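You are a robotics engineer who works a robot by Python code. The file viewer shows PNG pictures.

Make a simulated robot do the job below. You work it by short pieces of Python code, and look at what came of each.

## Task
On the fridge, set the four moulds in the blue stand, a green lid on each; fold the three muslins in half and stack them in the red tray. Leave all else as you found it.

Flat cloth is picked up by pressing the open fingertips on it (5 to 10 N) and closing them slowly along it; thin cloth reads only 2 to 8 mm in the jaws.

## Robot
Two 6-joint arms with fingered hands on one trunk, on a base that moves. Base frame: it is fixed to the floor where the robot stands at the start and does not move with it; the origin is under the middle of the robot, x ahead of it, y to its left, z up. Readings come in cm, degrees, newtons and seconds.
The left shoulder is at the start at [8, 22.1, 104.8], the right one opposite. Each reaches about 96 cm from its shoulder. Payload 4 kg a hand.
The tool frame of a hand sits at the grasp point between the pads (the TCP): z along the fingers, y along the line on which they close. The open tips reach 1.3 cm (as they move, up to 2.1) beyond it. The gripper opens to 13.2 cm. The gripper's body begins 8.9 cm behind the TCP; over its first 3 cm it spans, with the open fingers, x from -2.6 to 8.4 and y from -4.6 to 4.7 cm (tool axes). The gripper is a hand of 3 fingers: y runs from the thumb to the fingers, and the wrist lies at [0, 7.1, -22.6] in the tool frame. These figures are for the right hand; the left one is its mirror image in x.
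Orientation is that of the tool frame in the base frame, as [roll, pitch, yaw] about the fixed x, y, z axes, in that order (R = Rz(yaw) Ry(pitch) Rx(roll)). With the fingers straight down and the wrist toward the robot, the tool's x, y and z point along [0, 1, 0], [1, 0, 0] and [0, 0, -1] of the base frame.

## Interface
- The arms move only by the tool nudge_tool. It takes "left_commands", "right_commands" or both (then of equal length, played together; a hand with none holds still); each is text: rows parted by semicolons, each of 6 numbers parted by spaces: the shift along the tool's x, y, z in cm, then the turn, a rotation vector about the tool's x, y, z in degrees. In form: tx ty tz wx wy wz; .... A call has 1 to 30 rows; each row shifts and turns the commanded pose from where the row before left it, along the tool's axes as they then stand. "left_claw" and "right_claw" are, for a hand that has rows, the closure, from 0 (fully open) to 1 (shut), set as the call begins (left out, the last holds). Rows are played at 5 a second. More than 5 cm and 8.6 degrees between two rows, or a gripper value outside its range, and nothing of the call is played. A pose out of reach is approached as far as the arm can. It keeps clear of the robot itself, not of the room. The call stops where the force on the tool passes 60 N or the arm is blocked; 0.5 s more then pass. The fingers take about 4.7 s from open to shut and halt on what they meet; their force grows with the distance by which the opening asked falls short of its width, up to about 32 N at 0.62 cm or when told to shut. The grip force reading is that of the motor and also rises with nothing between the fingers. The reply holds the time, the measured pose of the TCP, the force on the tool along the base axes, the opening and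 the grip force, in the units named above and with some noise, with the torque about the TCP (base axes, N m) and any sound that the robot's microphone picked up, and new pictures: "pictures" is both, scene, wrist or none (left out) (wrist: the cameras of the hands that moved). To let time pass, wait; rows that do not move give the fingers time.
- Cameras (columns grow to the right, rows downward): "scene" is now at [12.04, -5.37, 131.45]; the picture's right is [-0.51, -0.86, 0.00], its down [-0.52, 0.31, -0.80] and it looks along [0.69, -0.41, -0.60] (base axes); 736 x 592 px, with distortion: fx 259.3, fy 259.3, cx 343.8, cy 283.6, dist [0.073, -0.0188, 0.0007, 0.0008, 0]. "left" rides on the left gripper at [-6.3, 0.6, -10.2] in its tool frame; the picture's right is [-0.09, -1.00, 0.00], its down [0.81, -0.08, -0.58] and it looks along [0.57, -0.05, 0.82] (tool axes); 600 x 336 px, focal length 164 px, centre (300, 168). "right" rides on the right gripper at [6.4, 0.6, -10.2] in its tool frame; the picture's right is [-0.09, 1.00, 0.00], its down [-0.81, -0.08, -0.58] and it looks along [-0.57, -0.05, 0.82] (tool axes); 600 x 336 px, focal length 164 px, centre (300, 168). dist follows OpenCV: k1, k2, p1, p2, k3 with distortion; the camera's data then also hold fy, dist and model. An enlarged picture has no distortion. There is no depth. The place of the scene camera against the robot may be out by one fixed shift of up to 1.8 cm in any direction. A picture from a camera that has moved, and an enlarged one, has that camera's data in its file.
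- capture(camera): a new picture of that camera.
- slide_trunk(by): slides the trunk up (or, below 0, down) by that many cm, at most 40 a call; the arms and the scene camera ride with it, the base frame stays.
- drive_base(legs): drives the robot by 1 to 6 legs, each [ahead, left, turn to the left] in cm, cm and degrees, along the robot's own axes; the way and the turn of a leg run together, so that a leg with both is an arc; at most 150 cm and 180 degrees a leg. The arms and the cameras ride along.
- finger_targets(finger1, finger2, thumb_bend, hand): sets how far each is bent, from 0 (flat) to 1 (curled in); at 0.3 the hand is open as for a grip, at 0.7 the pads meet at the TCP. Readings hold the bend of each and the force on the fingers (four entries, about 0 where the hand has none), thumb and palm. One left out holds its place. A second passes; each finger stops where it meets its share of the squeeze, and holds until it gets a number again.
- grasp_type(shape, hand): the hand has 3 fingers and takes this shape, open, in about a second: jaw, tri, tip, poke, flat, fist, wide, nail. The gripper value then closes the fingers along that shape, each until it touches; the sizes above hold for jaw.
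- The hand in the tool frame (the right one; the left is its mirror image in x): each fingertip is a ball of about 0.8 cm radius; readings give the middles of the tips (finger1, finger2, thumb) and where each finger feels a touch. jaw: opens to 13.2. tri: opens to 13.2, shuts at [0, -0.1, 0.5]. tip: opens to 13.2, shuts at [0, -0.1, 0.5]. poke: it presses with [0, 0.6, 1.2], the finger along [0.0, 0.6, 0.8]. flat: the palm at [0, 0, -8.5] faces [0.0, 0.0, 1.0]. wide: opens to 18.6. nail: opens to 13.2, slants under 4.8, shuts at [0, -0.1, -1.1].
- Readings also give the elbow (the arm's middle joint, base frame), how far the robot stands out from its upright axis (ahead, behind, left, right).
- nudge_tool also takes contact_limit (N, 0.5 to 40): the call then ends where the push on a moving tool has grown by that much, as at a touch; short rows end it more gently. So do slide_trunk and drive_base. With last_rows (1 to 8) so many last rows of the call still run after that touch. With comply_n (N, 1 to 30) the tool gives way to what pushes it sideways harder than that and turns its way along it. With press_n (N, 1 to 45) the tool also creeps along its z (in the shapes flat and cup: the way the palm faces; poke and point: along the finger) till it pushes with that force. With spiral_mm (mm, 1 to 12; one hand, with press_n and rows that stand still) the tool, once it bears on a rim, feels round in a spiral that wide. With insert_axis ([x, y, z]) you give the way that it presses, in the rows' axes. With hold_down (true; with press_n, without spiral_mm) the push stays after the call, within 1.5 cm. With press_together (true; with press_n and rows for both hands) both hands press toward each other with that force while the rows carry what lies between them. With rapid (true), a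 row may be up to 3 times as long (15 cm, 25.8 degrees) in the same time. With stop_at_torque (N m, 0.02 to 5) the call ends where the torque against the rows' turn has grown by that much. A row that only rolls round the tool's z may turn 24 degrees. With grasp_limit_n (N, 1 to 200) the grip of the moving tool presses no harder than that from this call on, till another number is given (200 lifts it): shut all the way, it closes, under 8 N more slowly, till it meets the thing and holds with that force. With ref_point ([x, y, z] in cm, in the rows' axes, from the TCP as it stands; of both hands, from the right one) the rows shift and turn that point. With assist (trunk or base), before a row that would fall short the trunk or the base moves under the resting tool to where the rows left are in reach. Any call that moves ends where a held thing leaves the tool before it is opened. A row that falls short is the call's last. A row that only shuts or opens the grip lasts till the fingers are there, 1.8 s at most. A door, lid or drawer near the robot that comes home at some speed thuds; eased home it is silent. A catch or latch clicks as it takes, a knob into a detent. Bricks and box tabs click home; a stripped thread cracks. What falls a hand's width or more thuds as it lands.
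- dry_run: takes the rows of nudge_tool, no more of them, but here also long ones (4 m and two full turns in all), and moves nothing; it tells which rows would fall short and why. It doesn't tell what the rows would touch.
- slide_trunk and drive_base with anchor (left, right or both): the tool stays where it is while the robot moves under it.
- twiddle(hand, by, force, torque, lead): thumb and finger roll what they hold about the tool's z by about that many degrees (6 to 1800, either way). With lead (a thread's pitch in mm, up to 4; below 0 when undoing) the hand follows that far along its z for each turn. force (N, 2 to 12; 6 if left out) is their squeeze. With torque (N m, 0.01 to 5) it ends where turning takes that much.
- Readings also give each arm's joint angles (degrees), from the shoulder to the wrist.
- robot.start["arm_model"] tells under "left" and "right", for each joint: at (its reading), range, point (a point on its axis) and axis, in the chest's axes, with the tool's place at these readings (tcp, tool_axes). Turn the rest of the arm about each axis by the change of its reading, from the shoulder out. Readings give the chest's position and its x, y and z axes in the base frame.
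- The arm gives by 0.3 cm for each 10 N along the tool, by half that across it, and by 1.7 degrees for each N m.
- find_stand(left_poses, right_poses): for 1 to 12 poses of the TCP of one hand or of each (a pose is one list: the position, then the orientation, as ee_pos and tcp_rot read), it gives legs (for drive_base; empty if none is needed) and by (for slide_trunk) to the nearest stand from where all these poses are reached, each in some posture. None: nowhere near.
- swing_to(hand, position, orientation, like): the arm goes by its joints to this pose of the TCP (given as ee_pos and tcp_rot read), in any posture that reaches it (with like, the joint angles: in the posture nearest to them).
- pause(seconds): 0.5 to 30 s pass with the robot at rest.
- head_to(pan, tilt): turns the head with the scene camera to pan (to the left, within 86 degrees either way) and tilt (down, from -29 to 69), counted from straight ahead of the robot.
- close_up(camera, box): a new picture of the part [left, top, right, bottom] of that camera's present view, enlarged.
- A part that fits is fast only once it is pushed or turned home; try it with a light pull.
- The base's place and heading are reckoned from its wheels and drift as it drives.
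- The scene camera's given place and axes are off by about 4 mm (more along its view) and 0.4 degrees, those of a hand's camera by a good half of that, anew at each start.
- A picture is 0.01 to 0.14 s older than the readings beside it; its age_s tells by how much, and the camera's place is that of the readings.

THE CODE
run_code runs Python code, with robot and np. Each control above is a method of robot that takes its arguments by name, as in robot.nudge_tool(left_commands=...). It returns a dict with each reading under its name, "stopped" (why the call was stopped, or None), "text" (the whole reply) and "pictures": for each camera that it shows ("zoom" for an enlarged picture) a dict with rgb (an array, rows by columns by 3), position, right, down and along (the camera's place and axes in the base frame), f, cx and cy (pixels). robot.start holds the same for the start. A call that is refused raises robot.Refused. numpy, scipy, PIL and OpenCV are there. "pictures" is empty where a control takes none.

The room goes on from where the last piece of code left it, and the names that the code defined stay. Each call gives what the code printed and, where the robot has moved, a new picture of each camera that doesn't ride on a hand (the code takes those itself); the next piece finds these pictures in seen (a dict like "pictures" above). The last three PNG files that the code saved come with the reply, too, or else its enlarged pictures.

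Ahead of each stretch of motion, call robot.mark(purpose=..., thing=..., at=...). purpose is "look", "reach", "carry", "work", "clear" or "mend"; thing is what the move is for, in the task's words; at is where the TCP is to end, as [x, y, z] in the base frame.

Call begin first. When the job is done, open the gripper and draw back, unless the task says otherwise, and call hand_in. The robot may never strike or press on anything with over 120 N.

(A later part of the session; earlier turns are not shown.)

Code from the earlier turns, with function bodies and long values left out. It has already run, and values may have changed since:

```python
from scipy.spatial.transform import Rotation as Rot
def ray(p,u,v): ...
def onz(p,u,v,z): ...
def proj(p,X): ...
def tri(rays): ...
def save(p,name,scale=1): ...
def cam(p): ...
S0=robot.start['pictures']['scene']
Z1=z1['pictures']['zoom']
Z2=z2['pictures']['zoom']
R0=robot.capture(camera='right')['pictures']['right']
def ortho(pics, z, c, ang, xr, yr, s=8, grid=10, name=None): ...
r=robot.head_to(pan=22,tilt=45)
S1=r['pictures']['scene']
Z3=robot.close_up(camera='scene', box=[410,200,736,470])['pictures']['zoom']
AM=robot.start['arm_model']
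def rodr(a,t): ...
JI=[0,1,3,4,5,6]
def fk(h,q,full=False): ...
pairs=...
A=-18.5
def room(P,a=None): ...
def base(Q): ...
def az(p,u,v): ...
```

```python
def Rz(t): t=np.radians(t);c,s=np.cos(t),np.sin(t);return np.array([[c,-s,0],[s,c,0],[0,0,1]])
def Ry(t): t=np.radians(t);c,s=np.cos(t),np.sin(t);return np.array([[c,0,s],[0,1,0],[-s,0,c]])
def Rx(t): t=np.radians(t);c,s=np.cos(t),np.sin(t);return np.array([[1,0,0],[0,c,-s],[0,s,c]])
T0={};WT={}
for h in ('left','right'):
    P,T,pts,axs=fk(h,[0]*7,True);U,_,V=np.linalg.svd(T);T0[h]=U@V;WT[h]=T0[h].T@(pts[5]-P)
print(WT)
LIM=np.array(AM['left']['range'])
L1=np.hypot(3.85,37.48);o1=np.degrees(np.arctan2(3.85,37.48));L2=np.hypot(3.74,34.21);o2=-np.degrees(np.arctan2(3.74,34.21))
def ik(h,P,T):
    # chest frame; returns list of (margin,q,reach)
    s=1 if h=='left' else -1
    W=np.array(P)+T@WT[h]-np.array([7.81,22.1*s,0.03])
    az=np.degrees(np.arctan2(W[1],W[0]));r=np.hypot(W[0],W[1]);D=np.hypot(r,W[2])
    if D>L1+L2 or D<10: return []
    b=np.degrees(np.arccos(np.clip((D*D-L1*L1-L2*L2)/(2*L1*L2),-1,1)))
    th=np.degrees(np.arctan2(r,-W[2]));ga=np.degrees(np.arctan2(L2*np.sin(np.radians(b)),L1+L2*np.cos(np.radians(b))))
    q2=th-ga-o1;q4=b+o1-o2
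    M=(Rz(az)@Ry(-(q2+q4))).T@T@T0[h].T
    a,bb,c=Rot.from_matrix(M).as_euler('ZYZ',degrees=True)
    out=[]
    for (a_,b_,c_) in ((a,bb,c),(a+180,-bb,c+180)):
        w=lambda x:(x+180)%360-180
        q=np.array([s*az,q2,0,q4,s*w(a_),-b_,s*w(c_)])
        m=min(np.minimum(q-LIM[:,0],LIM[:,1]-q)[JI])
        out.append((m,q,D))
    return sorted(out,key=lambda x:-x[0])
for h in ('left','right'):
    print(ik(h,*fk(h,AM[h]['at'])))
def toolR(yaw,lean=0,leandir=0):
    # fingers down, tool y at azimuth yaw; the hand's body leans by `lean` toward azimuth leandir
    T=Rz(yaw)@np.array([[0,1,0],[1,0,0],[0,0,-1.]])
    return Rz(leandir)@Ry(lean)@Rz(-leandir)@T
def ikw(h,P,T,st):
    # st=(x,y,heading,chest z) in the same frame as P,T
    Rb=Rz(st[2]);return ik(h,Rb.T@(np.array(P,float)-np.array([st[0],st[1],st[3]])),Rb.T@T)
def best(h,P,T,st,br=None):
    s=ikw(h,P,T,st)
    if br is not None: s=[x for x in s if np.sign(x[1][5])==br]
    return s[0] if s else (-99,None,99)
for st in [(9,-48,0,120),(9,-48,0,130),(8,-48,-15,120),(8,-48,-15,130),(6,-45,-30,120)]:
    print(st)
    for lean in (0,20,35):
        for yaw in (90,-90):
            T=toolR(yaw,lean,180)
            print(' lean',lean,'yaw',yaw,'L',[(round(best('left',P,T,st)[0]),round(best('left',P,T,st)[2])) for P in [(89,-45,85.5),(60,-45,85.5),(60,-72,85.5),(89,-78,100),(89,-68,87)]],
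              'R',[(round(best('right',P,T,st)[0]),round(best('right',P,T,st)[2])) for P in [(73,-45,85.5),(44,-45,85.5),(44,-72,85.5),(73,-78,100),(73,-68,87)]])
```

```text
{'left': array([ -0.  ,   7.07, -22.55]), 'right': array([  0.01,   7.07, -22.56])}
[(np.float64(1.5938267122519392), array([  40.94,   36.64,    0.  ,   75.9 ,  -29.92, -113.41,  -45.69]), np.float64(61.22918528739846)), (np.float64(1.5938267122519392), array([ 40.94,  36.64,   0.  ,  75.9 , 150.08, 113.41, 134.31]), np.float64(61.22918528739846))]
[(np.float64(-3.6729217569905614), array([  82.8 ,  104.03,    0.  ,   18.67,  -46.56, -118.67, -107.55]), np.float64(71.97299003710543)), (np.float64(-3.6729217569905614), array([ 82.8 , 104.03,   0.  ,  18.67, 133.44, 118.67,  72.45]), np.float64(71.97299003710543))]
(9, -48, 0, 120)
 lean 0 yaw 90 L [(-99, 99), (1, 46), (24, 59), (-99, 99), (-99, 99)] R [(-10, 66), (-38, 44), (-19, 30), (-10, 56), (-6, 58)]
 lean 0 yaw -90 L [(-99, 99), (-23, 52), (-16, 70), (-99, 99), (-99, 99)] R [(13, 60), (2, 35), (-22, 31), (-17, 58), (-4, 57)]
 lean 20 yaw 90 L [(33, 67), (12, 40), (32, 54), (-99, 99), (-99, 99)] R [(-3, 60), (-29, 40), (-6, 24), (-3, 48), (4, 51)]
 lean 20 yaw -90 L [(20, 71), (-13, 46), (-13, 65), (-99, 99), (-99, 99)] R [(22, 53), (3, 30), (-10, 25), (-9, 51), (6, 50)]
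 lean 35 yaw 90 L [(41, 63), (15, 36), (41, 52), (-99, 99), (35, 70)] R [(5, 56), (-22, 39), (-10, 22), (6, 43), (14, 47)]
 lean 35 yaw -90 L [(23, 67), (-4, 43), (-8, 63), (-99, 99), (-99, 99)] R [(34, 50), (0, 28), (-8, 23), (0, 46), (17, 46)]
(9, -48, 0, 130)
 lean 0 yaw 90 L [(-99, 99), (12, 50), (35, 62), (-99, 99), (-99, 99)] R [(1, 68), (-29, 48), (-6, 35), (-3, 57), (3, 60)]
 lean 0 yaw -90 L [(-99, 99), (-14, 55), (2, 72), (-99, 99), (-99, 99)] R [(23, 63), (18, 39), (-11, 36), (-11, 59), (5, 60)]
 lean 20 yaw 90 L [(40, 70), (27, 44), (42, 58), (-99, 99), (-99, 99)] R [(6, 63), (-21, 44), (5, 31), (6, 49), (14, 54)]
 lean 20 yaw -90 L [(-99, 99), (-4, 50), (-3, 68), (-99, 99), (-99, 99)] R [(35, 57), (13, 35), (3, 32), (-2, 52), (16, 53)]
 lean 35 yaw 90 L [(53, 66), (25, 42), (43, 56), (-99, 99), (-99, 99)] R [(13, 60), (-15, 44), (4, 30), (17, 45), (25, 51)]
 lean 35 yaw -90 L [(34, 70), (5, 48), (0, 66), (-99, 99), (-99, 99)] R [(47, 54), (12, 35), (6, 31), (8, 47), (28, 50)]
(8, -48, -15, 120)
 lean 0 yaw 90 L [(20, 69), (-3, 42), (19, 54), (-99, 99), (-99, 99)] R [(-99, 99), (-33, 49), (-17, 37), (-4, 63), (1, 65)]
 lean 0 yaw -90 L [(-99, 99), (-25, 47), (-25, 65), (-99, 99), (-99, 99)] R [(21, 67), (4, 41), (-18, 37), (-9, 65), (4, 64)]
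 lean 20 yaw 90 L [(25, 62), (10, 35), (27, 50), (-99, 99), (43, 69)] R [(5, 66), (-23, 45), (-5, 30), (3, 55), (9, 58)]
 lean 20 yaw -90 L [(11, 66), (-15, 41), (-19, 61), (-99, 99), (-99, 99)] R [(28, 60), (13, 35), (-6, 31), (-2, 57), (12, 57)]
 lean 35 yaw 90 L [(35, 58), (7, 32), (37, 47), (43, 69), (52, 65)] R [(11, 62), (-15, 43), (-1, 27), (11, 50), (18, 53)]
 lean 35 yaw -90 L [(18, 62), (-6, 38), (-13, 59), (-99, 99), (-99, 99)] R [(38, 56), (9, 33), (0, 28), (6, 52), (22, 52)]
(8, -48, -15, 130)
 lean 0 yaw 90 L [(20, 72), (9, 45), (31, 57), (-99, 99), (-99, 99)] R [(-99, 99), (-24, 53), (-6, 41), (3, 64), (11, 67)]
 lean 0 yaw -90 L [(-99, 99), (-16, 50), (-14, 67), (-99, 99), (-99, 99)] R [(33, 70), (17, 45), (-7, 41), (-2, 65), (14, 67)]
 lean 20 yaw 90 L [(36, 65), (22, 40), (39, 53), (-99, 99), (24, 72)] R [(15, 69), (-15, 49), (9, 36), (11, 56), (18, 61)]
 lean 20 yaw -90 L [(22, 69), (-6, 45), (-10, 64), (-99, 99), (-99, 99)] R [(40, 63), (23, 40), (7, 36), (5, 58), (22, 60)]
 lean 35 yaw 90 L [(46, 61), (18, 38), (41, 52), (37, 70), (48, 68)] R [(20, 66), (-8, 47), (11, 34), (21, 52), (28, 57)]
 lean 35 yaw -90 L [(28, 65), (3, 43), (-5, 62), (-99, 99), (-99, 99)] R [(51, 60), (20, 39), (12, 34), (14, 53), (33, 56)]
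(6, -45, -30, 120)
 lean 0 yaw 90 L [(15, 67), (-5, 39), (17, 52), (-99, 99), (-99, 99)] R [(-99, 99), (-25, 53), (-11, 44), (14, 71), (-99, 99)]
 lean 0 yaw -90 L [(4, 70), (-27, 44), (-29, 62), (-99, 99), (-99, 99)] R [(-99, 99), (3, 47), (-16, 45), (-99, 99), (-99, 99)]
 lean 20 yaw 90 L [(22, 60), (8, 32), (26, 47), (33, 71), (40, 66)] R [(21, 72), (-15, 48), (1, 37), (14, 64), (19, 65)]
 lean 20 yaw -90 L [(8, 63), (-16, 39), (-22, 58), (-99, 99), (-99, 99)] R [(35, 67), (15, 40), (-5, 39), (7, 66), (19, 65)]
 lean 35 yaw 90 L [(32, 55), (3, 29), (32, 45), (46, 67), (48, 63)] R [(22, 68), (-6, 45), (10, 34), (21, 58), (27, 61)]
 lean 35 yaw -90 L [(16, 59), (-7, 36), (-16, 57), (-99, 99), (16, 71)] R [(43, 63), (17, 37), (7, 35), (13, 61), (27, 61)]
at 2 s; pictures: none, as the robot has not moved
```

```python
from scipy.spatial.transform import Slerp
ST=dict(r)
def upd(r):
    ST.update({k:v for k,v in r.items() if k not in('pictures','text')});return r
def pose(h):
    return np.array(ST[h+'_ee_pos'],float),Rot.from_euler('xyz',ST[h+'_tcp_rot'],degrees=True).as_matrix()
def stand():
    c=ST['chest position'];return (c[0],c[1],ST['robot x, y, heading'][2],c[2])
def eul(T): return Rot.from_matrix(T).as_euler('xyz',degrees=True)
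def dense(wps,blend=4.0,n=400):
    # wps: list of (P,T); rounded polyline, parameter = row cost
    Ps=np.array([w[0] for w in wps],float);Rs=Rot.from_matrix(np.array([w[1] for w in wps]))
    c=[max(np.linalg.norm(Ps[i+1]-Ps[i]),np.degrees((Rs[i].inv()*Rs[i+1]).magnitude())*5/8.6,1e-3) for i in range(len(wps)-1)]
    return Ps,Rs,np.r_[0,np.cumsum(c)]
def sample(wps,s,knots=None,blend=3.0):
    Ps,Rs,k=dense(wps)
    if knots is not None:k=knots
    out=[];sl=Slerp(k,Rs)
    for x in s:
        w=min(blend,x,k[-1]-x);xs=np.clip(x+np.linspace(-w,w,9),0,k[-1])
        P=np.array([np.interp(xs,k,Ps[:,j]).mean() for j in range(3)])
        out.append((P,sl(xs).mean().as_matrix()))
    return out
def prof(L,vmax,v0=None,v1=None,acc=1.2):
    # arc positions with ramps
    v0=v0 or min(1.2,vmax);v1=v1 or min(0.8,vmax)
    for n in range(1,200):
        v=np.minimum(vmax,np.minimum(v0+acc*np.arange(n),v1+acc*np.arange(n)[::-1]))
        if v.sum()>=L-1e-9: return np.cumsum(v*L/v.sum())
def torows(start,poses):
    P,T=start;rows=[]
    for Q,U in poses:
        rows.append(np.r_[T.T@(Q-P),Rot.from_matrix(T.T@U).as_rotvec(degrees=True)]);P,T=Q,U
    return np.array(rows)
def txt(rows): return '; '.join(' '.join('%.3f'%x for x in r) for r in rows)
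def plan(h,wps,vmax=4.5,blend=3.0,start=None,**kw):
    w=[start or pose(h)]+[(np.array(p,float),t) for p,t in wps]
    k=dense(w)[2];s=prof(k[-1],vmax,**kw);ps=sample(w,s,blend=blend)
    return torows(w[0],ps),ps
def joints_world(h,q,st):
    P,T,pts,axs=fk(h,q,True);return (Rz(st[2])@pts.T).T+np.array([st[0],st[1],st[3]])
def check(h,ps,st=None,every=1,show=True):
    st=st or stand();mm=99
    for i,(P,T) in enumerate(ps):
        m,q,D=best(h,P,T,st,-1);mm=min(mm,m)
        if show and (i%every==0 or i==len(ps)-1):
            if q is None: print(i,'unreach',room(P));continue
            pts=joints_world(h,q,st)
            print(i,'tcp',room(P).round(1),'m%.0f D%.0f'%(m,D),q[JI].round(0),'elb',room(pts[3]).round(0),'wr',room(pts[5]).round(0))
    return mm
def brief(r,hs=('left','right')):
    print('t',r['t'],'stopped',r['stopped'],{k:r[k] for k in r if 'sound' in k or 'heard' in k})
    for h in hs: print(h,r[h+'_ee_pos'],r[h+'_tcp_rot'],'F',r[h+'_ft_force'],'w',r[h+'_grip_width'],'gf',r[h+'_grip_force'],'ff',r[h+'_finger forces'],'q',r[h+'_joint angles'])
things={'m1':(78.2,-15.2,90),'m2':(75.7,-23,90),'m3':(75.6,-31.5,90),'m4':(52.4,-38.6,90),'k1':(69.4,-10.3,88),'k2':(63.4,-24.7,88),'k3':(74.6,-47.9,88),'k4':(65,-42.1,88),'h1':(53.3,-5.7,93),'h4':(43.7,-31,93),'h1up':(53.3,-5.7,103),'h4up':(43.7,-31,103),'m1up':(78,-15,102)}
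for tz in (126,131,136):
  for yaw in (130,140,150):
    st=(0.19,-0.09,0,tz);o=[]
    for k,P in things.items():
        m,q,D=best('right',P,toolR(yaw),st,-1)
        o.append('%s:%d/%d'%(k,m,D)+('' if q is None else '(%d,%d)'%tuple(room(joints_world('right',q,st)[3])[[0,2]])))
    print(tz,yaw,' '.join(o))
rowsL,ps=plan('left',[((43,55,68),toolR(35,20,215)),((37,44,80),toolR(125,12,215))])
check('left',ps,every=2);print(len(rowsL))
d=robot.dry_run(left_commands=txt(rowsL));print(d['text'])
```

```text
126 130 m1:31/68(43,107) m2:28/64(42,103) m3:32/64(43,103) m4:15/43(28,91) k1:19/61(36,99) k2:18/53(33,94) k3:24/67(45,105) k4:21/56(37,96) h1:-1/47(28,93) h4:3/33(23,89) h1up:-10/46(32,98) h4up:-13/31(33,93) m1up:19/66(44,111)
126 140 m1:34/67(42,106) m2:31/63(41,102) m3:24/63(43,102) m4:8/42(28,91) k1:23/60(35,98) k2:22/52(33,94) k3:13/66(45,104) k4:11/56(37,95) h1:2/46(27,93) h4:5/32(22,89) h1up:-7/45(31,97) h4up:-12/30(32,93) m1up:22/65(44,110)
126 150 m1:30/66(42,105) m2:21/63(41,101) m3:14/63(42,101) m4:0/42(28,90) k1:27/59(35,98) k2:16/51(32,93) k3:2/66(45,104) k4:2/55(36,95) h1:6/45(27,92) h4:3/31(22,89) h1up:-5/43(31,97) h4up:-12/30(32,93) m1up:24/64(44,109)
131 130 m1:37/69(42,111) m2:34/65(41,107) m3:37/65(42,107) m4:19/45(26,95) k1:25/62(35,103) k2:24/54(32,98) k3:27/68(45,109) k4:23/58(36,100) h1:3/48(26,97) h4:12/34(19,93) h1up:-6/46(29,100) h4up:-5/31(28,95) m1up:23/66(44,114)
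131 140 m1:40/68(42,110) m2:34/65(41,106) m3:27/65(42,106) m4:10/44(25,95) k1:29/61(34,102) k2:28/54(31,97) k3:15/67(44,108) k4:13/57(35,99) h1:8/47(25,96) h4:11/34(18,93) h1up:-3/45(29,100) h4up:-3/31(27,95) m1up:27/65(43,113)
131 150 m1:33/67(41,109) m2:24/64(40,105) m3:16/64(41,105) m4:1/44(25,94) k1:33/60(34,102) k2:19/53(30,97) k3:3/67(44,108) k4:3/57(35,99) h1:12/46(25,96) h4:5/33(18,93) h1up:0/44(29,99) h4up:-2/30(27,95) m1up:26/65(43,112)
136 130 m1:31/70(43,117) m2:40/67(41,111) m3:41/67(42,111) m4:22/47(24,99) k1:31/64(35,107) k2:31/56(30,102) k3:31/70(45,114) k4:26/60(35,104) h1:8/50(24,101) h4:17/37(16,98) h1up:-1/47(28,103) h4up:3/33(23,99) m1up:28/67(43,117)
136 140 m1:38/69(42,115) m2:38/66(40,110) m3:30/66(41,110) m4:12/47(23,99) k1:35/63(34,107) k2:31/56(30,102) k3:18/69(45,113) k4:15/59(34,104) h1:14/49(24,101) h4:16/36(15,98) h1up:2/46(27,103) h4up:5/32(22,99) m1up:32/66(42,116)
136 150 m1:36/69(41,113) m2:27/65(40,110) m3:19/66(41,110) m4:2/46(23,99) k1:38/62(33,106) k2:21/55(29,101) k3:4/69(44,113) k4:4/59(34,103) h1:18/48(23,100) h4:7/36(14,98) h1up:6/45(27,102) h4up:3/31(22,99) m1up:29/65(42,115)
0 tcp [28.4 81.  64.7] m-1 D61 [  41.   36.   77.  -30. -116.  -45.] elb [13. 45. 77.] wr [30. 73. 87.]
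2 tcp [27.  76.7 65.6] m-12 D58 [  41.   32.   86.  -26. -127.  -39.] elb [12. 44. 75.] wr [28. 71. 88.]
4 tcp [24.8 70.2 67. ] m-27 D52 [  42.   27.   99.  -16. -142.  -26.] elb [11. 41. 73.] wr [25. 68. 90.]
6 tcp [23.2 65.1 68.7] m-38 D48 [  44.   24.  108.   -1. -153.   -5.] elb [ 9. 40. 72.] wr [22. 65. 92.]
8 tcp [22.8 63.1 70.7] m-41 D46 [  45.   24.  113.   21. -156.   26.] elb [ 9. 40. 72.] wr [21. 64. 94.]
10 tcp [22.5 61.  72.7] m-40 D44 [  46.   23.  117.   43. -155.   59.] elb [ 9. 40. 72.] wr [19. 62. 96.]
12 tcp [22.1 58.9 74.7] m-36 D41 [  47.   23.  123.   59. -151.   85.] elb [ 8. 40. 72.] wr [17. 60. 98.]
14 tcp [21.7 56.9 76.7] m-30 D38 [  48.   22.  128.   67. -145.  106.] elb [ 8. 40. 72.] wr [15. 58. 99.]
16 tcp [21.4 54.8 78.7] m-23 D35 [  49.   22.  134.   69. -138.  122.] elb [ 7. 40. 71.] wr [ 14.  56. 101.]
18 tcp [21.2 53.6 79.8] m-20 D33 [  50.   21.  137.   69. -135.  131.] elb [ 7. 39. 71.] wr [ 13.  54. 102.]
19 tcp [21.1 53.5 80. ] m-20 D33 [  50.   21.  138.   69. -135.  132.] elb [ 7. 39. 71.] wr [ 13.  54. 102.]
20
left hand would fall short: row 2, 3, 4, 5, 6, 7, 8, 9, 10, 11, 12, 13, 14, 15, 16, 17, 18, 19 (row 2: joint 5 at its end (1 is at the shoulder); short by 2.1 cm and 4.0 degrees; the last pose is in reach with the trunk moved by 20.0 cm; with assist the robot looks for a place from which the rows are in reach)
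left fingertips at the last pose, as now bent (base frame): [[33.7, 50.9, 79.7], [31.8, 49.5, 79.2], [41.3, 38.0, 79.6]]
at 2 s; pictures: scene
```

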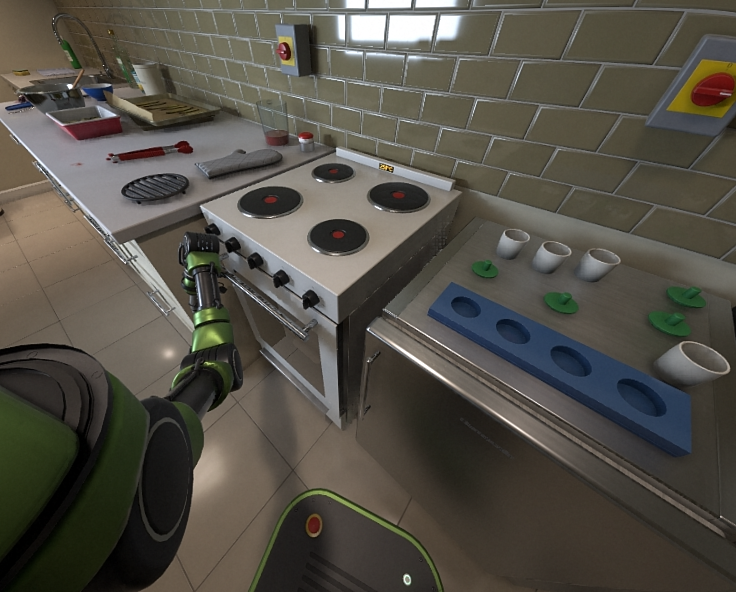

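```python
def fkw(h,q,st=None):
    st=st or stand();P,T=fk(h,q);U,_,V=np.linalg.svd(T);return Rz(st[2])@P+np.array([st[0],st[1],st[3]]),Rz(st[2])@U@V
def q7(q): return np.array([q[0],q[1],0,*q[2:]],float) if len(q)==6 else np.array(q,float)
def jplan(h,qs,vmax=4.5,n=None,**kw):
    Q=np.array([ST[h+'_joint angles']]+[q7(q) for q in qs],float)
    tt=np.linspace(0,len(Q)-1,150)
    from scipy.interpolate import PchipInterpolator
    f=PchipInterpolator(np.arange(len(Q)),Q) if len(Q)>2 else (lambda t:Q[0]+np.multiply.outer(t,Q[1]-Q[0]))
    w=[fkw(h,q) for q in f(tt)]
    k=dense(w)[2]
    s=prof(k[-1],vmax,**kw)
    ps=[fkw(h,q) for q in f(np.interp(s,k,tt))]
    return torows(w[0],ps),ps
HP=np.array([[0,8.2,1],[0,-8.4,1],[2.8,8,-5],[-2.8,8,-5],[0,-8.4,-5],[8.4,4.7,-10],[8.4,-4.7,-10],[-2.8,4.7,-10],[-2.8,-4.7,-10],[0,11,-22.6],[4,7,-22.6],[-4,7,-22.6]])
def handpts(h,P,T): return P+(HP*np.array([-1 if h=='left' else 1,1,1]))@T.T
rowsL,ps=jplan('left',[[40,20,96,-20,-104,-20],[38,8,108,0,-98,45]])
for P,T in [pose('left')]+ps[::2]+ps[-1:]:
    H=room(handpts('left',P,T));print(room(P).round(1),'max u %.1f max v %.1f zmin %.1f'%(H[:,0].max(),H[:,1].max(),H[:,2].min()))
print(len(rowsL));d=robot.dry_run(left_commands=txt(rowsL));print(d['text'])
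```

```text
[28.7 81.9 64.5] max u 36.4 max v 84.3 zmin 60.8
[28.6 81.6 64.2] max u 36.3 max v 83.9 zmin 60.3
[28.7 80.4 63.4] max u 35.8 max v 82.9 zmin 58.6
[28.6 78.9 63.2] max u 34.7 max v 82.1 zmin 57.2
[28.2 77.6 63.2] max u 34.5 max v 81.5 zmin 56.2
[27.5 76.4 63.1] max u 34.5 max v 81.0 zmin 55.6
[26.7 75.1 62.6] max u 34.0 max v 80.2 zmin 55.0
[25.8 73.5 61.8] max u 34.2 max v 78.9 zmin 54.4
[25.3 72.4 61.2] max u 34.7 max v 77.8 zmin 54.0
[25.2 72.2 61. ] max u 34.7 max v 77.7 zmin 53.9
16
every row is in reach
left fingertips at the last pose, as now bent (base frame): [[47.5, 65.3, 66.7], [45.2, 65.7, 66.2], [47.6, 56.2, 54.9]]
at 2 s; pictures: scene
```

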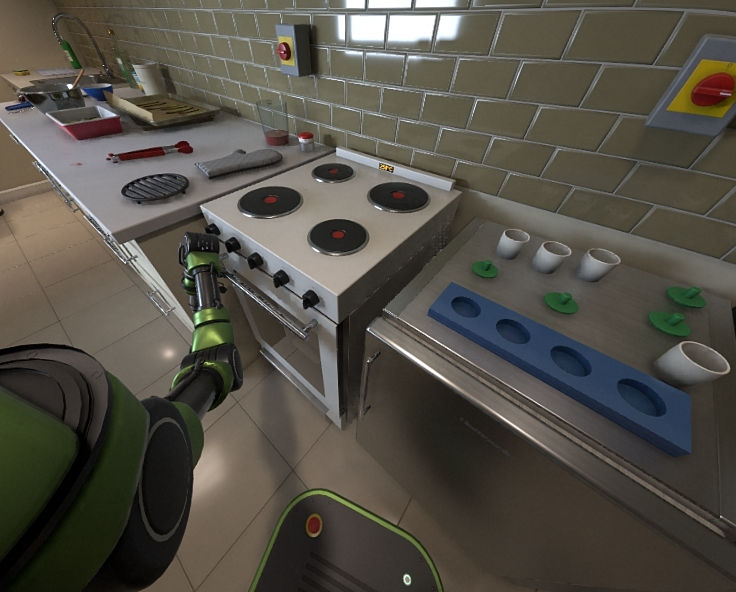

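```python
rowsL,ps=jplan('left',[[45,-3,114,0,-104,40]])
for P,T in [pose('left')]+ps[::2]+ps[-1:]:
    H=room(handpts('left',P,T));print(room(P).round(1),'max u %.1f max v %.1f zmin %.1f'%(H[:,0].max(),H[:,1].max(),H[:,2].min()))
print(len(rowsL));d=robot.dry_run(left_commands=txt(rowsL));print(d['text'])
```

```text
[28.7 81.9 64.5] max u 36.4 max v 84.3 zmin 60.8
[28.5 81.8 64.2] max u 36.1 max v 84.3 zmin 60.4
[27.6 81.  62.6] max u 34.6 max v 84.4 zmin 58.0
[25.8 79.4 60.5] max u 32.9 max v 83.9 zmin 55.0
[23.5 77.1 58.8] max u 31.6 max v 82.5 zmin 52.6
[21.  74.2 57.3] max u 29.6 max v 80.2 zmin 50.7
[18.4 70.8 56.2] max u 27.1 max v 77.1 zmin 49.3
[16.2 67.4 55.3] max u 26.0 max v 73.7 zmin 48.6
[15.4 66.1 55.1] max u 25.6 max v 72.3 zmin 48.4
[15.4 66.1 55.1] max u 25.6 max v 72.3 zmin 48.4
15
every row is in reach
left fingertips at the last pose, as now bent (base frame): [[36.8, 63.2, 60.0], [34.4, 63.4, 59.8], [35.5, 52.8, 49.4]]
at 2 s; pictures: scene
```

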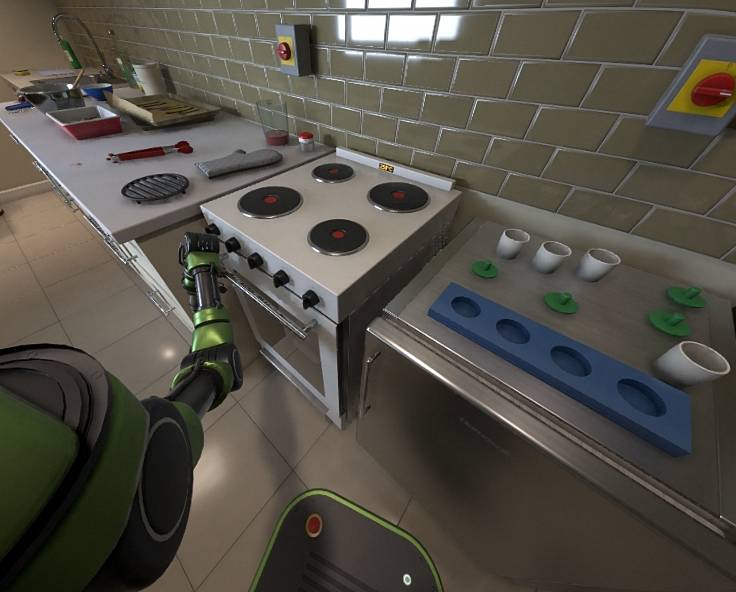

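```python
robot.mark(purpose='clear', thing='left arm away from the stove', at=list(ps[-1][0].round(1)))
r=upd(robot.nudge_tool(left_commands=txt(rowsL)));brief(r)
if not r['stopped']:
    robot.mark(purpose='reach', thing='moulds on the fridge (trunk to working height)', at=ST['right_ee_pos'])
    r=upd(robot.slide_trunk(by=32,anchor='right'));print(r['text'])
    robot.mark(purpose='look', thing='moulds, lids and blue stand', at=ST['right_ee_pos'])
    r=upd(robot.head_to(pan=-25,tilt=55));S2=r['pictures']['scene'];print(cam(S2))
    uv=proj(S2,base([[95,25,86],[95,-29,86],[45,25,86],[45,-29,86]]));print(uv)
```

```text
t 5.2 stopped None {}
left [35.55, 57.73, 55.06] [134.5, 4.4, 174.7] F [0.4, 0.7, 0.8] w 13.18 gf 0.1 ff [0.0, 0.0, 0.0, 0.0, 0.0, 0.0] q [44.9, -3.0, 0.0, 113.9, -0.1, -104.0, 40.0]
right [9.52, -88.12, 110.21] [-179.9, 0.0, 90.1] F [0.0, 0.0, 0.3] w 13.18 gf 0.0 ff [0.0, 0.1, 0.0, 0.0, 0.0, 0.0] q [82.7, 108.8, 0.0, 8.6, -44.8, -115.1, -103.4]
t: 6.1
left_ee_pos: [35.58, 57.74, 55.76]
left_tcp_rot: [134.5, 4.3, 174.7]
left_ft_force: [0.9, 0.6, 0.4]
left_wrist_torque: [-0.13, 0.1, 0.03]
left_grip_width: 13.18
left_grip_force: 0.2
left_shape: jaw
left_bend: [0.3, 0.3, 0.3]
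left_finger forces: [0.0, 0.0, 0.1, 0.0, 0.0, 0.0]
left_fingertips: [[-1.23, 7.4, 0.47], [1.23, 7.42, 0.49], [0.03, -7.53, 0.48]]
left_joint angles: [45.0, -2.9, 0.0, 114.0, -0.1, -104.2, 39.9]
left_elbow: [9.4, 23.4, 67.7]
right_ee_pos: [9.53, -88.21, 110.16]
right_tcp_rot: [-179.9, 0.0, 90.1]
right_ft_force: [-0.1, 0.1, 0.4]
right_wrist_torque: [0.0, -0.03, -0.01]
right_grip_width: 13.18
right_grip_force: 0.1
right_shape: jaw
right_bend: [0.3, 0.3, 0.3]
right_finger forces: [0.1, 0.0, 0.1, 0.1, 0.1, 0.0]
right_fingertips: [[1.22, 7.35, 0.45], [-1.17, 7.46, 0.5], [0.05, -7.56, 0.33]]
right_joint angles: [82.7, 110.7, 0.0, 3.8, -43.9, -113.0, -101.1]
right_elbow: [12.3, -55.5, 122.2]
right hand out of reach, approached as far as the arm can: row 1
trunk travel left (down, up): [-30.8, 53.2]
robot x, y, heading: [0.09, -0.06, 0.0]
stands out: [43.0, 29.0, 65.0, 93.0]
chest position: [0.12, -0.18, 105.37]
chest axes: [[1.0, 0.0, -0.0011], [0.0, 1.0, 0.0017], [0.0011, -0.0017, 1.0]]
head pan, tilt: [22.1, 45.1]
{'position': array([ 10.68,  -3.71, 129.06]), 'right': array([-0.42, -0.91, -0.  ]), 'down': array([-0.74,  0.35, -0.57]), 'along': array([ 0.52, -0.24, -0.82]), 'f': 259.3, 'cx': 343.8, 'cy': 283.6, 'fy': 259.3, 'dist': array([ 0.07, -0.02,  0.  ,  0.  ,  0.  ]), 'model': 'radial', 'age_s': 0.037}
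[[231.15 149.07]
 [403.95 139.28]
 [200.11 281.61]
 [460.11 258.13]]
at 8 s; pictures: scene
```

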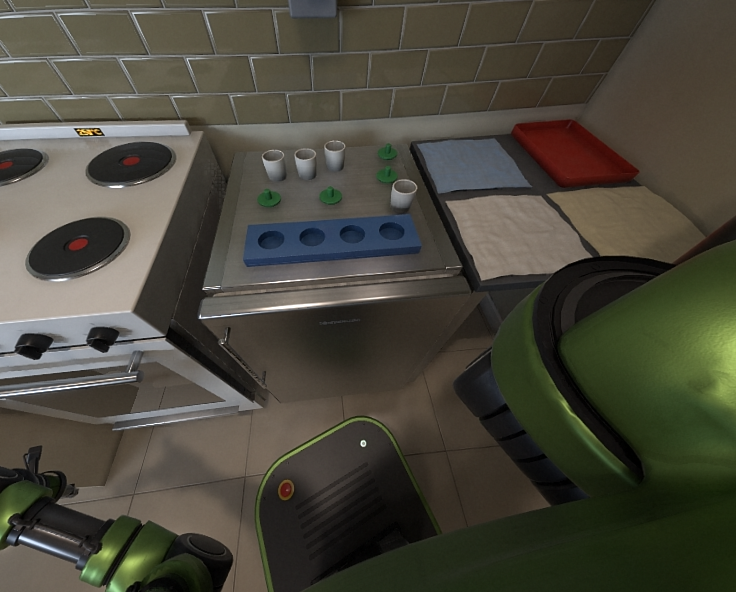

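```python
for uv in [(736,0),(680,0),(620,0),(736,100),(736,170)]:
    o,d=az(S0,*uv);print(uv,o+d*(-87-o[1])/d[1])
for P,yaw,lean in [((66,-50,108),120,15),((62,-50,108),120,20),((60,-47,108),125,25),((58,-45,108),125,30)]:
    T=toolR(yaw,lean,160)
    for tz in (105.4,115,125,137):
        m,q,D=best('right',P,T,(0.12,-0.18,0,tz),-1);print(P,tz,round(m),q,round(D), None if q is None else room(joints_world('right',q,(0.12,-0.18,0,tz))[3]))
_=ortho([S2],25,(0,0),0,(-20,50),(-40,40),s=7,name='plan.png')
```

```text
(736, 0) [ 67.33 -87.   143.47]
(680, 0) [ 77.84 -87.   144.26]
(620, 0) [ 91.9  -87.   146.12]
(736, 100) [ 58.59 -87.   127.87]
(736, 170) [ 51.73 -87.   116.88]
(66, -50, 108) 105.4 7 [  21.78   72.69    0.     85.71  -24.5  -108.4  -156.77] 58 [ 51.44 -20.62  97.98]
(66, -50, 108) 115 11 [  21.78   59.76    0.     93.6   -23.9  -103.8  -154.63] 55 [ 48.83 -20.48  99.51]
(66, -50, 108) 125 19 [  21.78   47.53    0.     97.32  -23.31  -96.   -151.17] 53 [ 44.77 -20.24 102.59]
(66, -50, 108) 137 26 [  21.78   35.29    0.     95.91  -23.33  -83.46 -145.78] 54 [ 39.33 -19.93 108.68]
(62, -50, 108) 105.4 4 [  23.63   67.87    0.     99.01  -23.28 -111.45 -158.59] 52 [ 50.59 -21.75  94.9 ]
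(62, -50, 108) 115 9 [  23.63   54.35    0.    106.28  -22.46 -105.68 -156.03] 49 [ 47.14 -21.44  96.33]
(62, -50, 108) 125 19 [  23.63   41.16    0.    109.53  -21.73  -96.47 -152.22] 48 [ 42.03 -20.98  99.36]
(62, -50, 108) 137 25 [  23.63   27.75    0.    107.56  -21.8   -82.18 -146.54] 49 [ 35.34 -20.38 105.67]
(60, -47, 108) 105.4 2 [  21.84   63.84    0.    110.18  -21.88 -112.54 -161.56] 47 [ 49.85 -20.57  92.39]
(60, -47, 108) 115 9 [  21.84   49.48    0.    117.01  -20.93 -105.52 -158.65] 44 [ 45.51 -20.32  93.63]
(60, -47, 108) 125 17 [  21.84   35.15    0.    119.76  -20.2   -94.67 -154.52] 43 [ 39.25 -19.95  96.62]
(60, -47, 108) 137 24 [  21.84   20.55    0.    116.98  -20.57  -78.37 -148.48] 44 [ 31.3  -19.49 103.3 ]
(58, -45, 108) 105.4 2 [  20.26   60.71    0.    118.94  -23.48 -113.18 -161.64] 43 [ 49.12 -19.57  90.48]
(58, -45, 108) 115 10 [  20.26   45.4     0.    125.45  -22.29 -105.08 -158.02] 40 [ 43.95 -19.42  91.48]
(58, -45, 108) 125 19 [  20.26   29.87    0.    127.68  -21.51  -92.73 -153.01] 39 [ 36.56 -19.19  94.46]
(58, -45, 108) 137 23 [  20.26   14.19    0.    123.98  -22.32  -74.73 -145.76] 40 [ 27.49 -18.91 101.65]
at 8 s; pictures: plan.png
```

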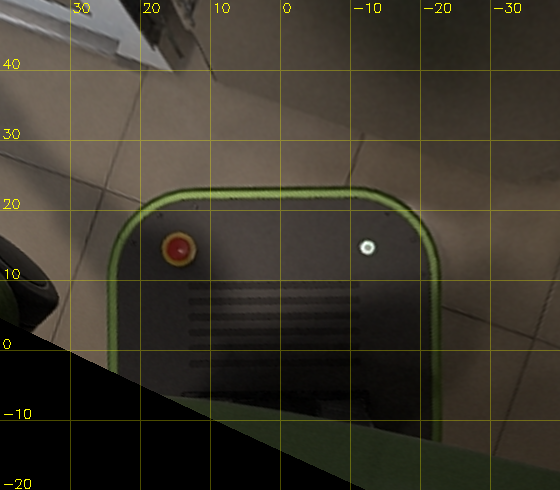

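```python
P=np.array([65,-55,111.]);T=toolR(115,18,155)
for tz in (105.4,115,125,137):
    m,q,D=best('right',P,T,(0.12,-0.18,0,tz),-1);print(tz,round(m),q,round(D), room(joints_world('right',q,(0.12,-0.18,0,tz))[3]))
m,q,D=best('right',P,T,stand(),-1)
q0=np.array(ST['right_joint angles'])
for t in np.linspace(0,1,7):
    qq=q0+(q-q0)*t;Pp,Tt=fkw('right',qq);H=room(handpts('right',Pp,Tt));print(room(Pp),'vmin %.1f zmin %.1f'%(H[:,1].min(),H[:,2].min()),room(joints_world('right',qq,stand())[[3,5]]).ravel())
```

```text
105.4 9 [  26.07   76.4     0.     81.94  -24.65 -105.76 -155.13] 59 [ 51.58 -23.43 100.39]
115 13 [  26.07   63.24    0.     91.    -24.23 -102.02 -153.38] 56 [ 49.46 -23.15 101.62]
125 20 [  26.07   50.74    0.     95.81  -23.76  -95.   -150.22] 54 [ 45.75 -22.65 104.32]
137 27 [  26.07   37.99    0.     95.67  -23.85  -83.2  -145.03] 54 [ 40.45 -21.95 109.88]
[ 36.73 -80.58 110.45] vmin -84.7 zmin 109.4 [ 29.19 -48.86 122.26  43.39 -78.3  133.02]
[ 48.59 -77.1  110.82] vmin -82.2 zmin 109.4 [ 34.84 -47.27 118.83  52.74 -72.65 133.66]
[ 59.11 -70.96 111.11] vmin -78.0 zmin 109.6 [ 40.11 -44.37 115.27  60.41 -64.94 133.94]
[ 67.71 -62.7  111.29] vmin -70.9 zmin 110.0 [ 44.65 -40.29 111.61  65.94 -55.73 133.8 ]
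[ 74.01 -52.93 111.32] vmin -61.3 zmin 110.1 [ 48.21 -35.25 107.89  69.02 -45.62 133.25]
[ 77.82 -42.31 111.24] vmin -50.0 zmin 109.3 [ 50.56 -29.52 104.14  69.52 -35.33 132.25]
[ 79.1  -31.48 111.06] vmin -40.3 zmin 108.1 [ 51.56 -23.42 100.4   67.53 -25.55 130.81]
at 8 s; pictures: none, as the robot has not moved
```

```python
robot.mark(purpose='reach', thing='first mould', at=[65,-55,111])
r=upd(robot.swing_to(hand='right',position=[65,-55,111],orientation=list(eul(T)),like=list(q)));brief(r)
if not r['stopped']:
    r=upd(robot.slide_trunk(by=31.5,anchor='right'));print(r['text'])
    R1=robot.capture(camera='right')['pictures']['right'];save(R1,'r1.png',1.6)
    S3=robot.capture(camera='scene')['pictures']['scene'];print(cam(S3))
    uv=proj(S3,base([[92,22,86],[92,-29,86],[45,22,86],[45,-29,86]]));print(uv)
    Z4=robot.close_up(camera='scene',box=[int(uv[:,0].min()),int(uv[:,1].min())-10,int(uv[:,0].max()),int(uv[:,1].max())])['pictures']['zoom'];save(Z4,'z4.png',1.4)
```

```text
Traceback (most recent call last):
  File "code16", line 3, in <module>
    r=upd(robot.swing_to(hand='right',position=[65,-55,111],orientation=list(eul(T)),like=list(q)));brief(r)
          ~~~~~~~~~~~~~~^^^^^^^^^^^^^^^^^^^^^^^^^^^^^^^^^^^^^^^^^^^^^^^^^^^^^^^^^^^^^^^^^^^^^^^^^^
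Refused: it found no way there; nothing moved
at 8 s; pictures: scene
```

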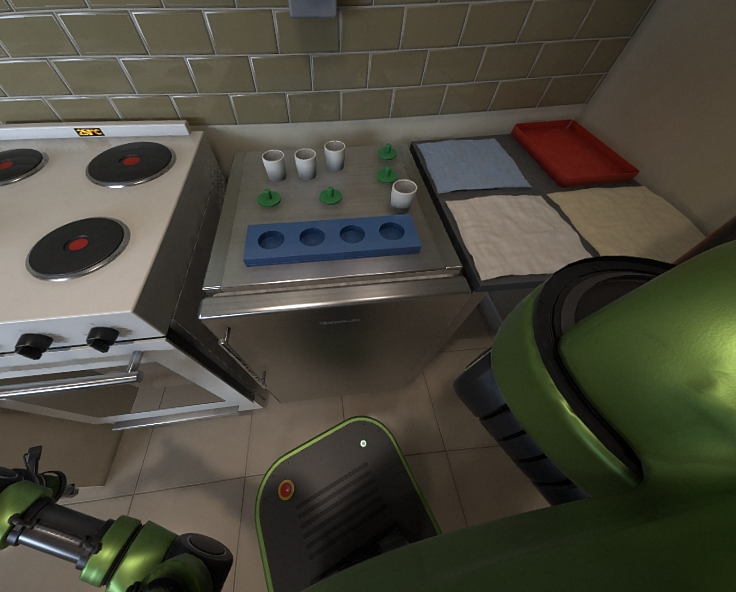

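```python
rowsR,ps=jplan('right',[q])
print(len(rowsR));d=robot.dry_run(right_commands=txt(rowsR));print(d['text'])
print(d.keys())
```

```text
19
right hand would fall short: row 7, 9, 11, 13, 15, 17 (row 7: joint 3 at its end (1 is at the shoulder); short by 4.4 cm and 7.0 degrees; another posture of the arm reaches the last pose; with assist the robot looks for a place from which the rows are in reach)
right fingertips at the last pose, as now bent (base frame): [[61.4, -48.8, 108.4], [63.5, -47.8, 108.9], [68.2, -61.6, 112.3]]
dict_keys(['stopped', 'text', 'right hand would fall short', 'right fingertips at the last pose, as now bent (base frame)', 'pictures'])
at 8 s; pictures: scene
```

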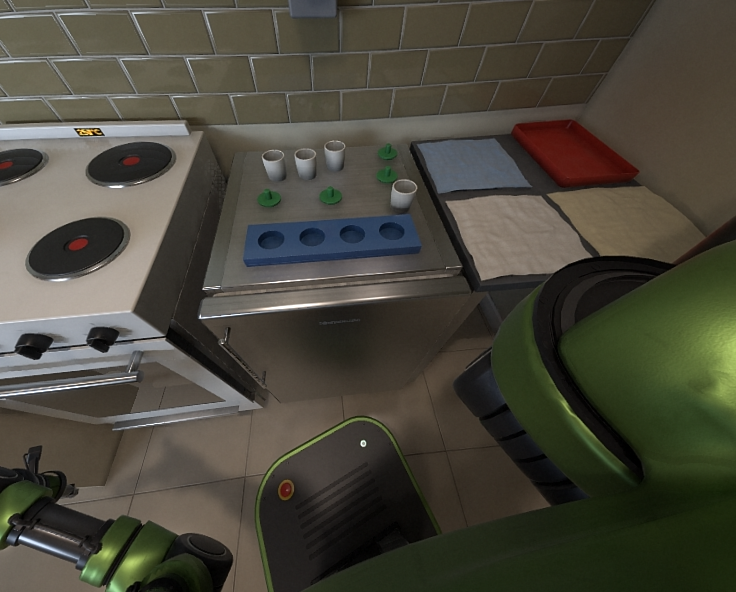

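```python
q0=np.array(ST['right_joint angles']);qT=q.copy();done=False
for t in (0.85,0.7,0.55,0.4,0.3):
    qq=q0+(qT-q0)*t;Pp,Tt=fkw('right',qq)
    robot.mark(purpose='reach', thing='first mould', at=[float(x) for x in Pp.round(1)])
    try:
        r=upd(robot.swing_to(hand='right',position=[float(x) for x in Pp],orientation=[float(x) for x in eul(Tt)],like=[float(x) for x in qq]));print(t,qq);brief(r);done=True;break
    except robot.Refused as e: print(t,e)
```

```text
0.85 it found no way there; nothing moved
0.7 it found no way there; nothing moved
0.55 [  51.56   91.87    0.     46.73  -33.31 -109.   -130.81]
t 10.3 stopped None {}
left [35.54, 57.67, 55.76] [134.5, 4.3, 174.8] F [1.3, 0.8, 0.8] w 13.18 gf 0.0 ff [0.0, 0.0, 0.0, 0.0, 0.0, 0.1] q [44.9, -3.2, 0.0, 114.1, -0.1, -103.9, 39.9]
right [47.28, -78.97, 111.31] [179.0, 9.4, 152.8] F [0.0, 0.0, -0.1] w 13.18 gf 0.0 ff [0.0, 0.1, 0.0, 0.0, 0.0, 0.0] q [51.7, 91.6, 0.0, 47.7, -33.3, -109.5, -131.1]
at 10 s; pictures: scene
```

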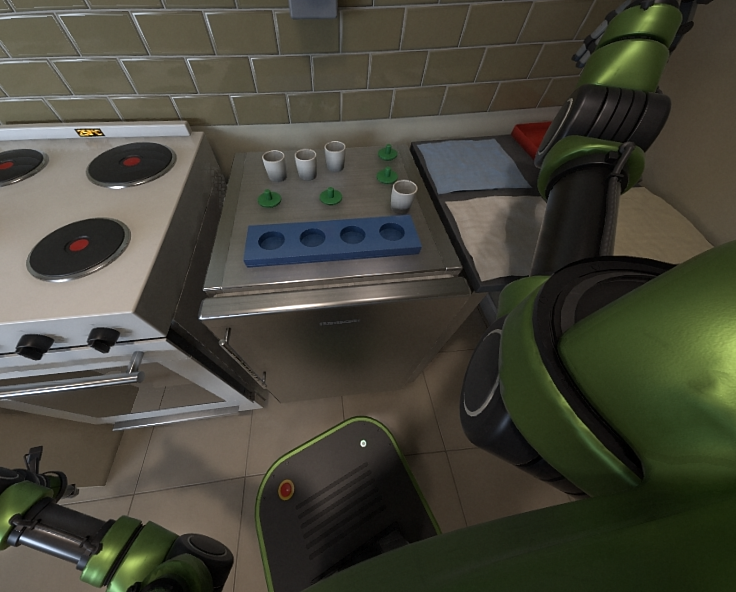

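```python
R1=robot.capture(camera='right')['pictures']['right'];save(R1,'r1.png',1.6)
robot.mark(purpose='reach', thing='first mould (trunk to working height)', at=ST['right_ee_pos'])
r=upd(robot.slide_trunk(by=31.5,anchor='right'));print(r['text'])
S3=robot.capture(camera='scene')['pictures']['scene'];print(cam(S3))
uv=proj(S3,base([[92,22,86],[92,-29,86],[45,22,86],[45,-29,86]]));print(uv)
Z4=robot.close_up(camera='scene',box=[int(uv[:,0].min()),int(uv[:,1].min())-10,int(uv[:,0].max()),int(uv[:,1].max())])['pictures']['zoom'];save(Z4,'z4.png',1.4)
```

```text
t: 15.5
left_ee_pos: [35.62, 57.63, 87.21]
left_tcp_rot: [134.5, 4.3, 174.7]
left_ft_force: [1.1, 0.4, 0.5]
left_wrist_torque: [-0.12, 0.14, 0.03]
left_grip_width: 13.18
left_grip_force: 0.1
left_shape: jaw
left_bend: [0.3, 0.3, 0.3]
left_finger forces: [0.0, 0.1, 0.0, 0.0, 0.0, 0.0]
left_fingertips: [[-1.23, 7.4, 0.47], [1.23, 7.42, 0.49], [0.03, -7.53, 0.48]]
left_joint angles: [44.9, -3.1, 0.0, 114.1, -0.1, -104.0, 40.0]
left_elbow: [9.2, 23.3, 99.3]
right_ee_pos: [47.19, -78.96, 111.26]
right_tcp_rot: [179.0, 9.4, 152.8]
right_ft_force: [-0.6, 0.6, 0.1]
right_wrist_torque: [-0.06, -0.13, 0.0]
right_grip_width: 13.18
right_grip_force: 0.0
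right_shape: jaw
right_bend: [0.3, 0.3, 0.3]
right_finger forces: [0.0, 0.1, 0.1, 0.0, 0.0, 0.0]
right_fingertips: [[1.22, 7.35, 0.45], [-1.17, 7.46, 0.5], [0.05, -7.56, 0.33]]
right_joint angles: [51.8, 53.0, 0.0, 71.7, -31.5, -97.2, -123.1]
right_elbow: [27.9, -47.4, 117.5]
trunk travel left (down, up): [-62.3, 21.7]
robot x, y, heading: [0.09, -0.06, 0.0]
stands out: [53.0, 29.0, 64.0, 87.0]
chest position: [0.27, -0.15, 136.97]
chest axes: [[1.0, 0.0, -0.002], [0.0, 1.0, 0.0011], [0.002, -0.0011, 1.0]]
head pan, tilt: [-25.0, 54.9]
{'position': array([ 10.86,  -3.69, 160.65]), 'right': array([-0.42, -0.91, -0.  ]), 'down': array([-0.74,  0.35, -0.57]), 'along': array([ 0.52, -0.24, -0.82]), 'f': 259.3, 'cx': 343.8, 'cy': 283.6, 'fy': 259.3, 'dist': array([ 0.07, -0.02,  0.  ,  0.  ,  0.  ]), 'model': 'radial', 'age_s': 0.039}
[[266.92 232.11]
 [390.8  222.36]
 [258.35 341.73]
 [423.28 324.13]]
at 16 s; pictures: scene, r1.png, z4.png
```

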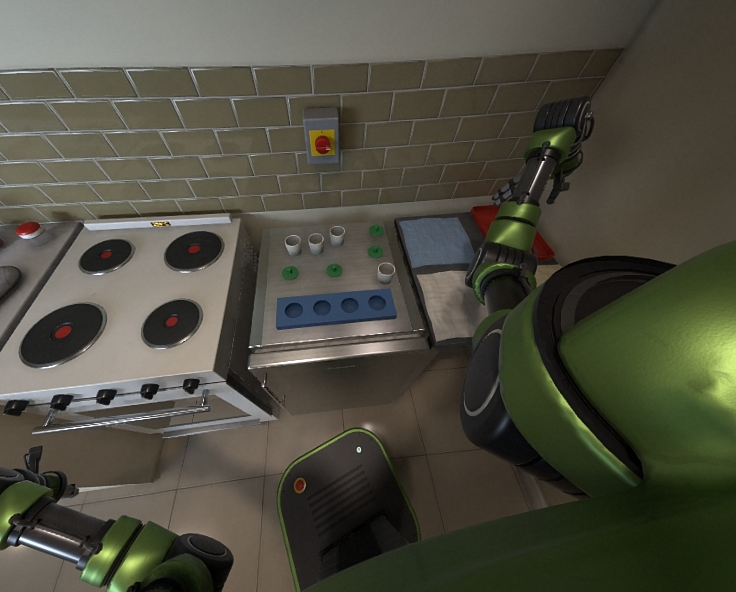

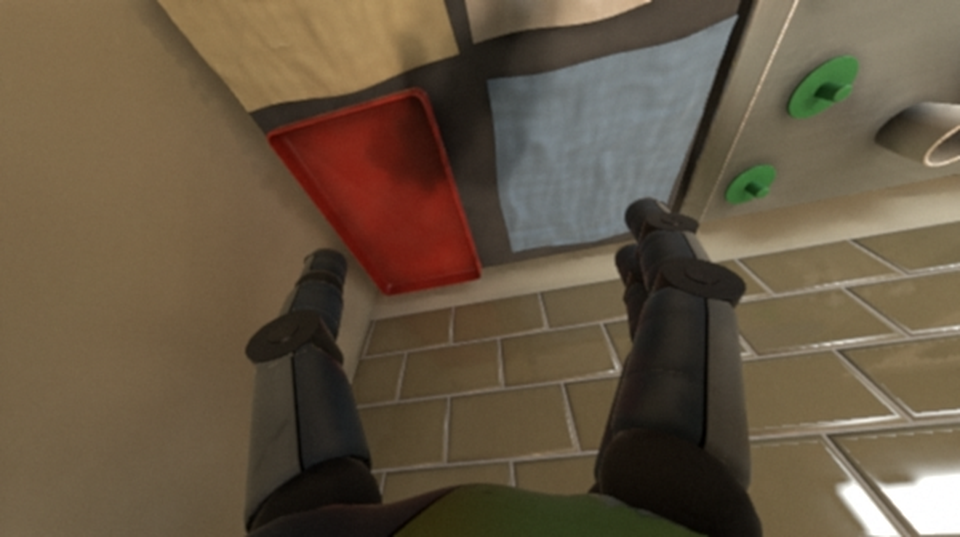

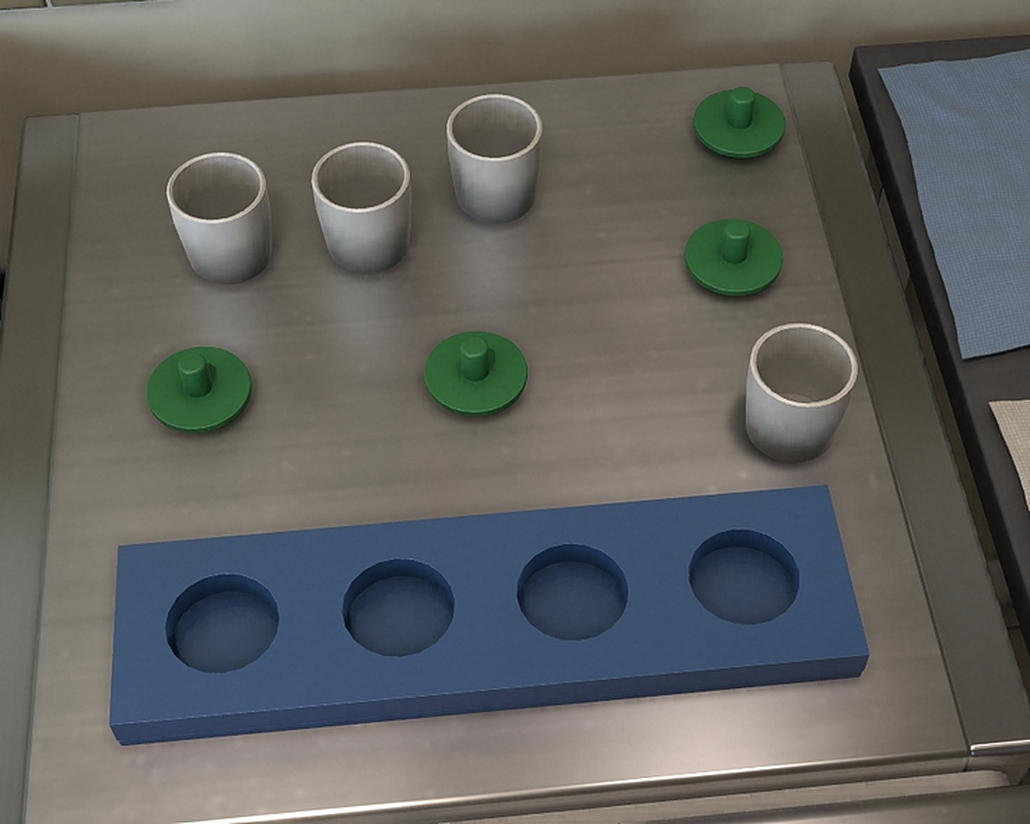

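```python
def d14(u,v,s=1.4): return ((u+.5)/s-.5,(v+.5)/s-.5)
p4={'sBL':(119,546),'sBR':(828,485),'sFR':(868,655),'sFL':(109,724),'sFLb':(121,745),'sFRb':(860,676),
'm1':(217,187),'m2':(361,177),'m3':(494,127),'m4':(803,364),'k1':(191,361),'k2':(473,346),'k3':(742,95),'k4':(736,229)}
EST={}
for k,(a,b) in pairs.items():
    X,e=tri([ray(Z1,*a),ray(Z4,*d14(*p4[k]))]);X2,e2=tri([ray(Z1,*a),ray(Z3,*b),ray(Z4,*d14(*p4[k]))]);EST[k]=X;print(k,X,np.round(e[0],2),X2,np.round(e2,2))
print('with wrist')
for k,uv in {'k3':(764,192),'k4':(842,94)}.items():
    o,d=ray(R1,*d14(*uv,1.6));X=EST[k];print(k,X,'off',(o+d*((X-o)@d))-X)
for k,a,b,c in [('blueNL',(97,262),(962,358),(738,15)),('blueFL',(32,154),(878,69),None),('blueNR',(299,237),None,(487,80)),('blueFR',(197,138),None,(511,251)),('yFL',(334,252),None,(459,54)),('yFR',(523,227),None,(249,112)),('wFR',(323,256),None,(473,43))]:
    rs=[ray(Z2,*a)]
    if b: X,e=tri(rs+[ray(Z4,*d14(*b))]);print(k,'scene',room(X),np.round(e,2))
    if c: X,e=tri(rs+[ray(R1,*d14(*c,1.6))]);print(k,'wrist',room(X),np.round(e,2))
```

```text
sBL [62.01 -2.98 86.39] 0.04 [61.29 -3.13 87.21] [0.14 0.25 0.22]
sBR [ 49.14 -39.09  86.84] 0.03 [ 48.44 -38.58  87.86] [0.23 0.21 0.13]
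sFR [ 39.13 -35.6   86.96] 0.11 [ 38.61 -35.11  88.  ] [0.18 0.15 0.2 ]
sFL [52.26  0.52 86.16] 0.03 [51.49  0.28 87.23] [0.15 0.27 0.25]
sFLb [52.12  0.45 83.88] 0.01 [51.3   0.23 85.11] [0.18 0.24 0.21]
sFRb [ 39.19 -35.67  84.48] 0.14 [ 38.8  -35.26  85.36] [0.2  0.1  0.17]
m1 [ 81.11 -15.58  90.31] 0.03 [ 80.45 -15.58  90.82] [0.13 0.21 0.17]
m2 [ 78.07 -23.62  90.49] 0.07 [ 77.54 -23.57  90.9 ] [0.08 0.2  0.19]
m3 [ 78.71 -32.63  90.33] 0.1 [ 78.04 -32.5   90.82] [0.1  0.28 0.26]
m4 [ 54.68 -40.37  90.38] 0.1 [ 54.09 -40.04  91.03] [0.13 0.25 0.25]
k1 [ 71.98 -10.42  86.92] 0.09 [ 71.07 -10.43  87.84] [0.19 0.22 0.23]
k2 [ 65.67 -25.42  87.49] 0.13 [ 64.92 -25.25  88.25] [0.14 0.22 0.27]
k3 [ 77.16 -49.48  87.64] 0.15 [ 76.46 -49.13  88.24] [0.15 0.21 0.26]
k4 [ 67.09 -43.44  87.62] 0.14 [ 66.43 -43.07  88.31] [0.18 0.18 0.23]
with wrist
k3 [ 77.16 -49.48  87.64] off [ 0.35 -0.4   0.09]
k4 [ 67.09 -43.44  87.62] off [ 0.48 -0.38  0.03]
blueNL scene [ 68.2  -32.04  84.84] [0.13 0.13]
blueNL wrist [ 68.52 -32.22  84.69] [0.16 0.16]
blueFL scene [ 93.01 -32.88  85.09] [0.18 0.18]
blueNR wrist [ 67.82 -57.6   84.57] [0.07 0.07]
blueFR wrist [ 93.6  -59.01  84.35] [0.03 0.03]
yFL wrist [ 64.85 -60.06  84.19] [0.03 0.03]
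yFR wrist [ 64.02 -85.43  84.51] [0.06 0.06]
wFR wrist [ 64.4  -58.34  84.2 ] [0.03 0.03]
at 16 s; pictures: none, as the robot has not moved
```

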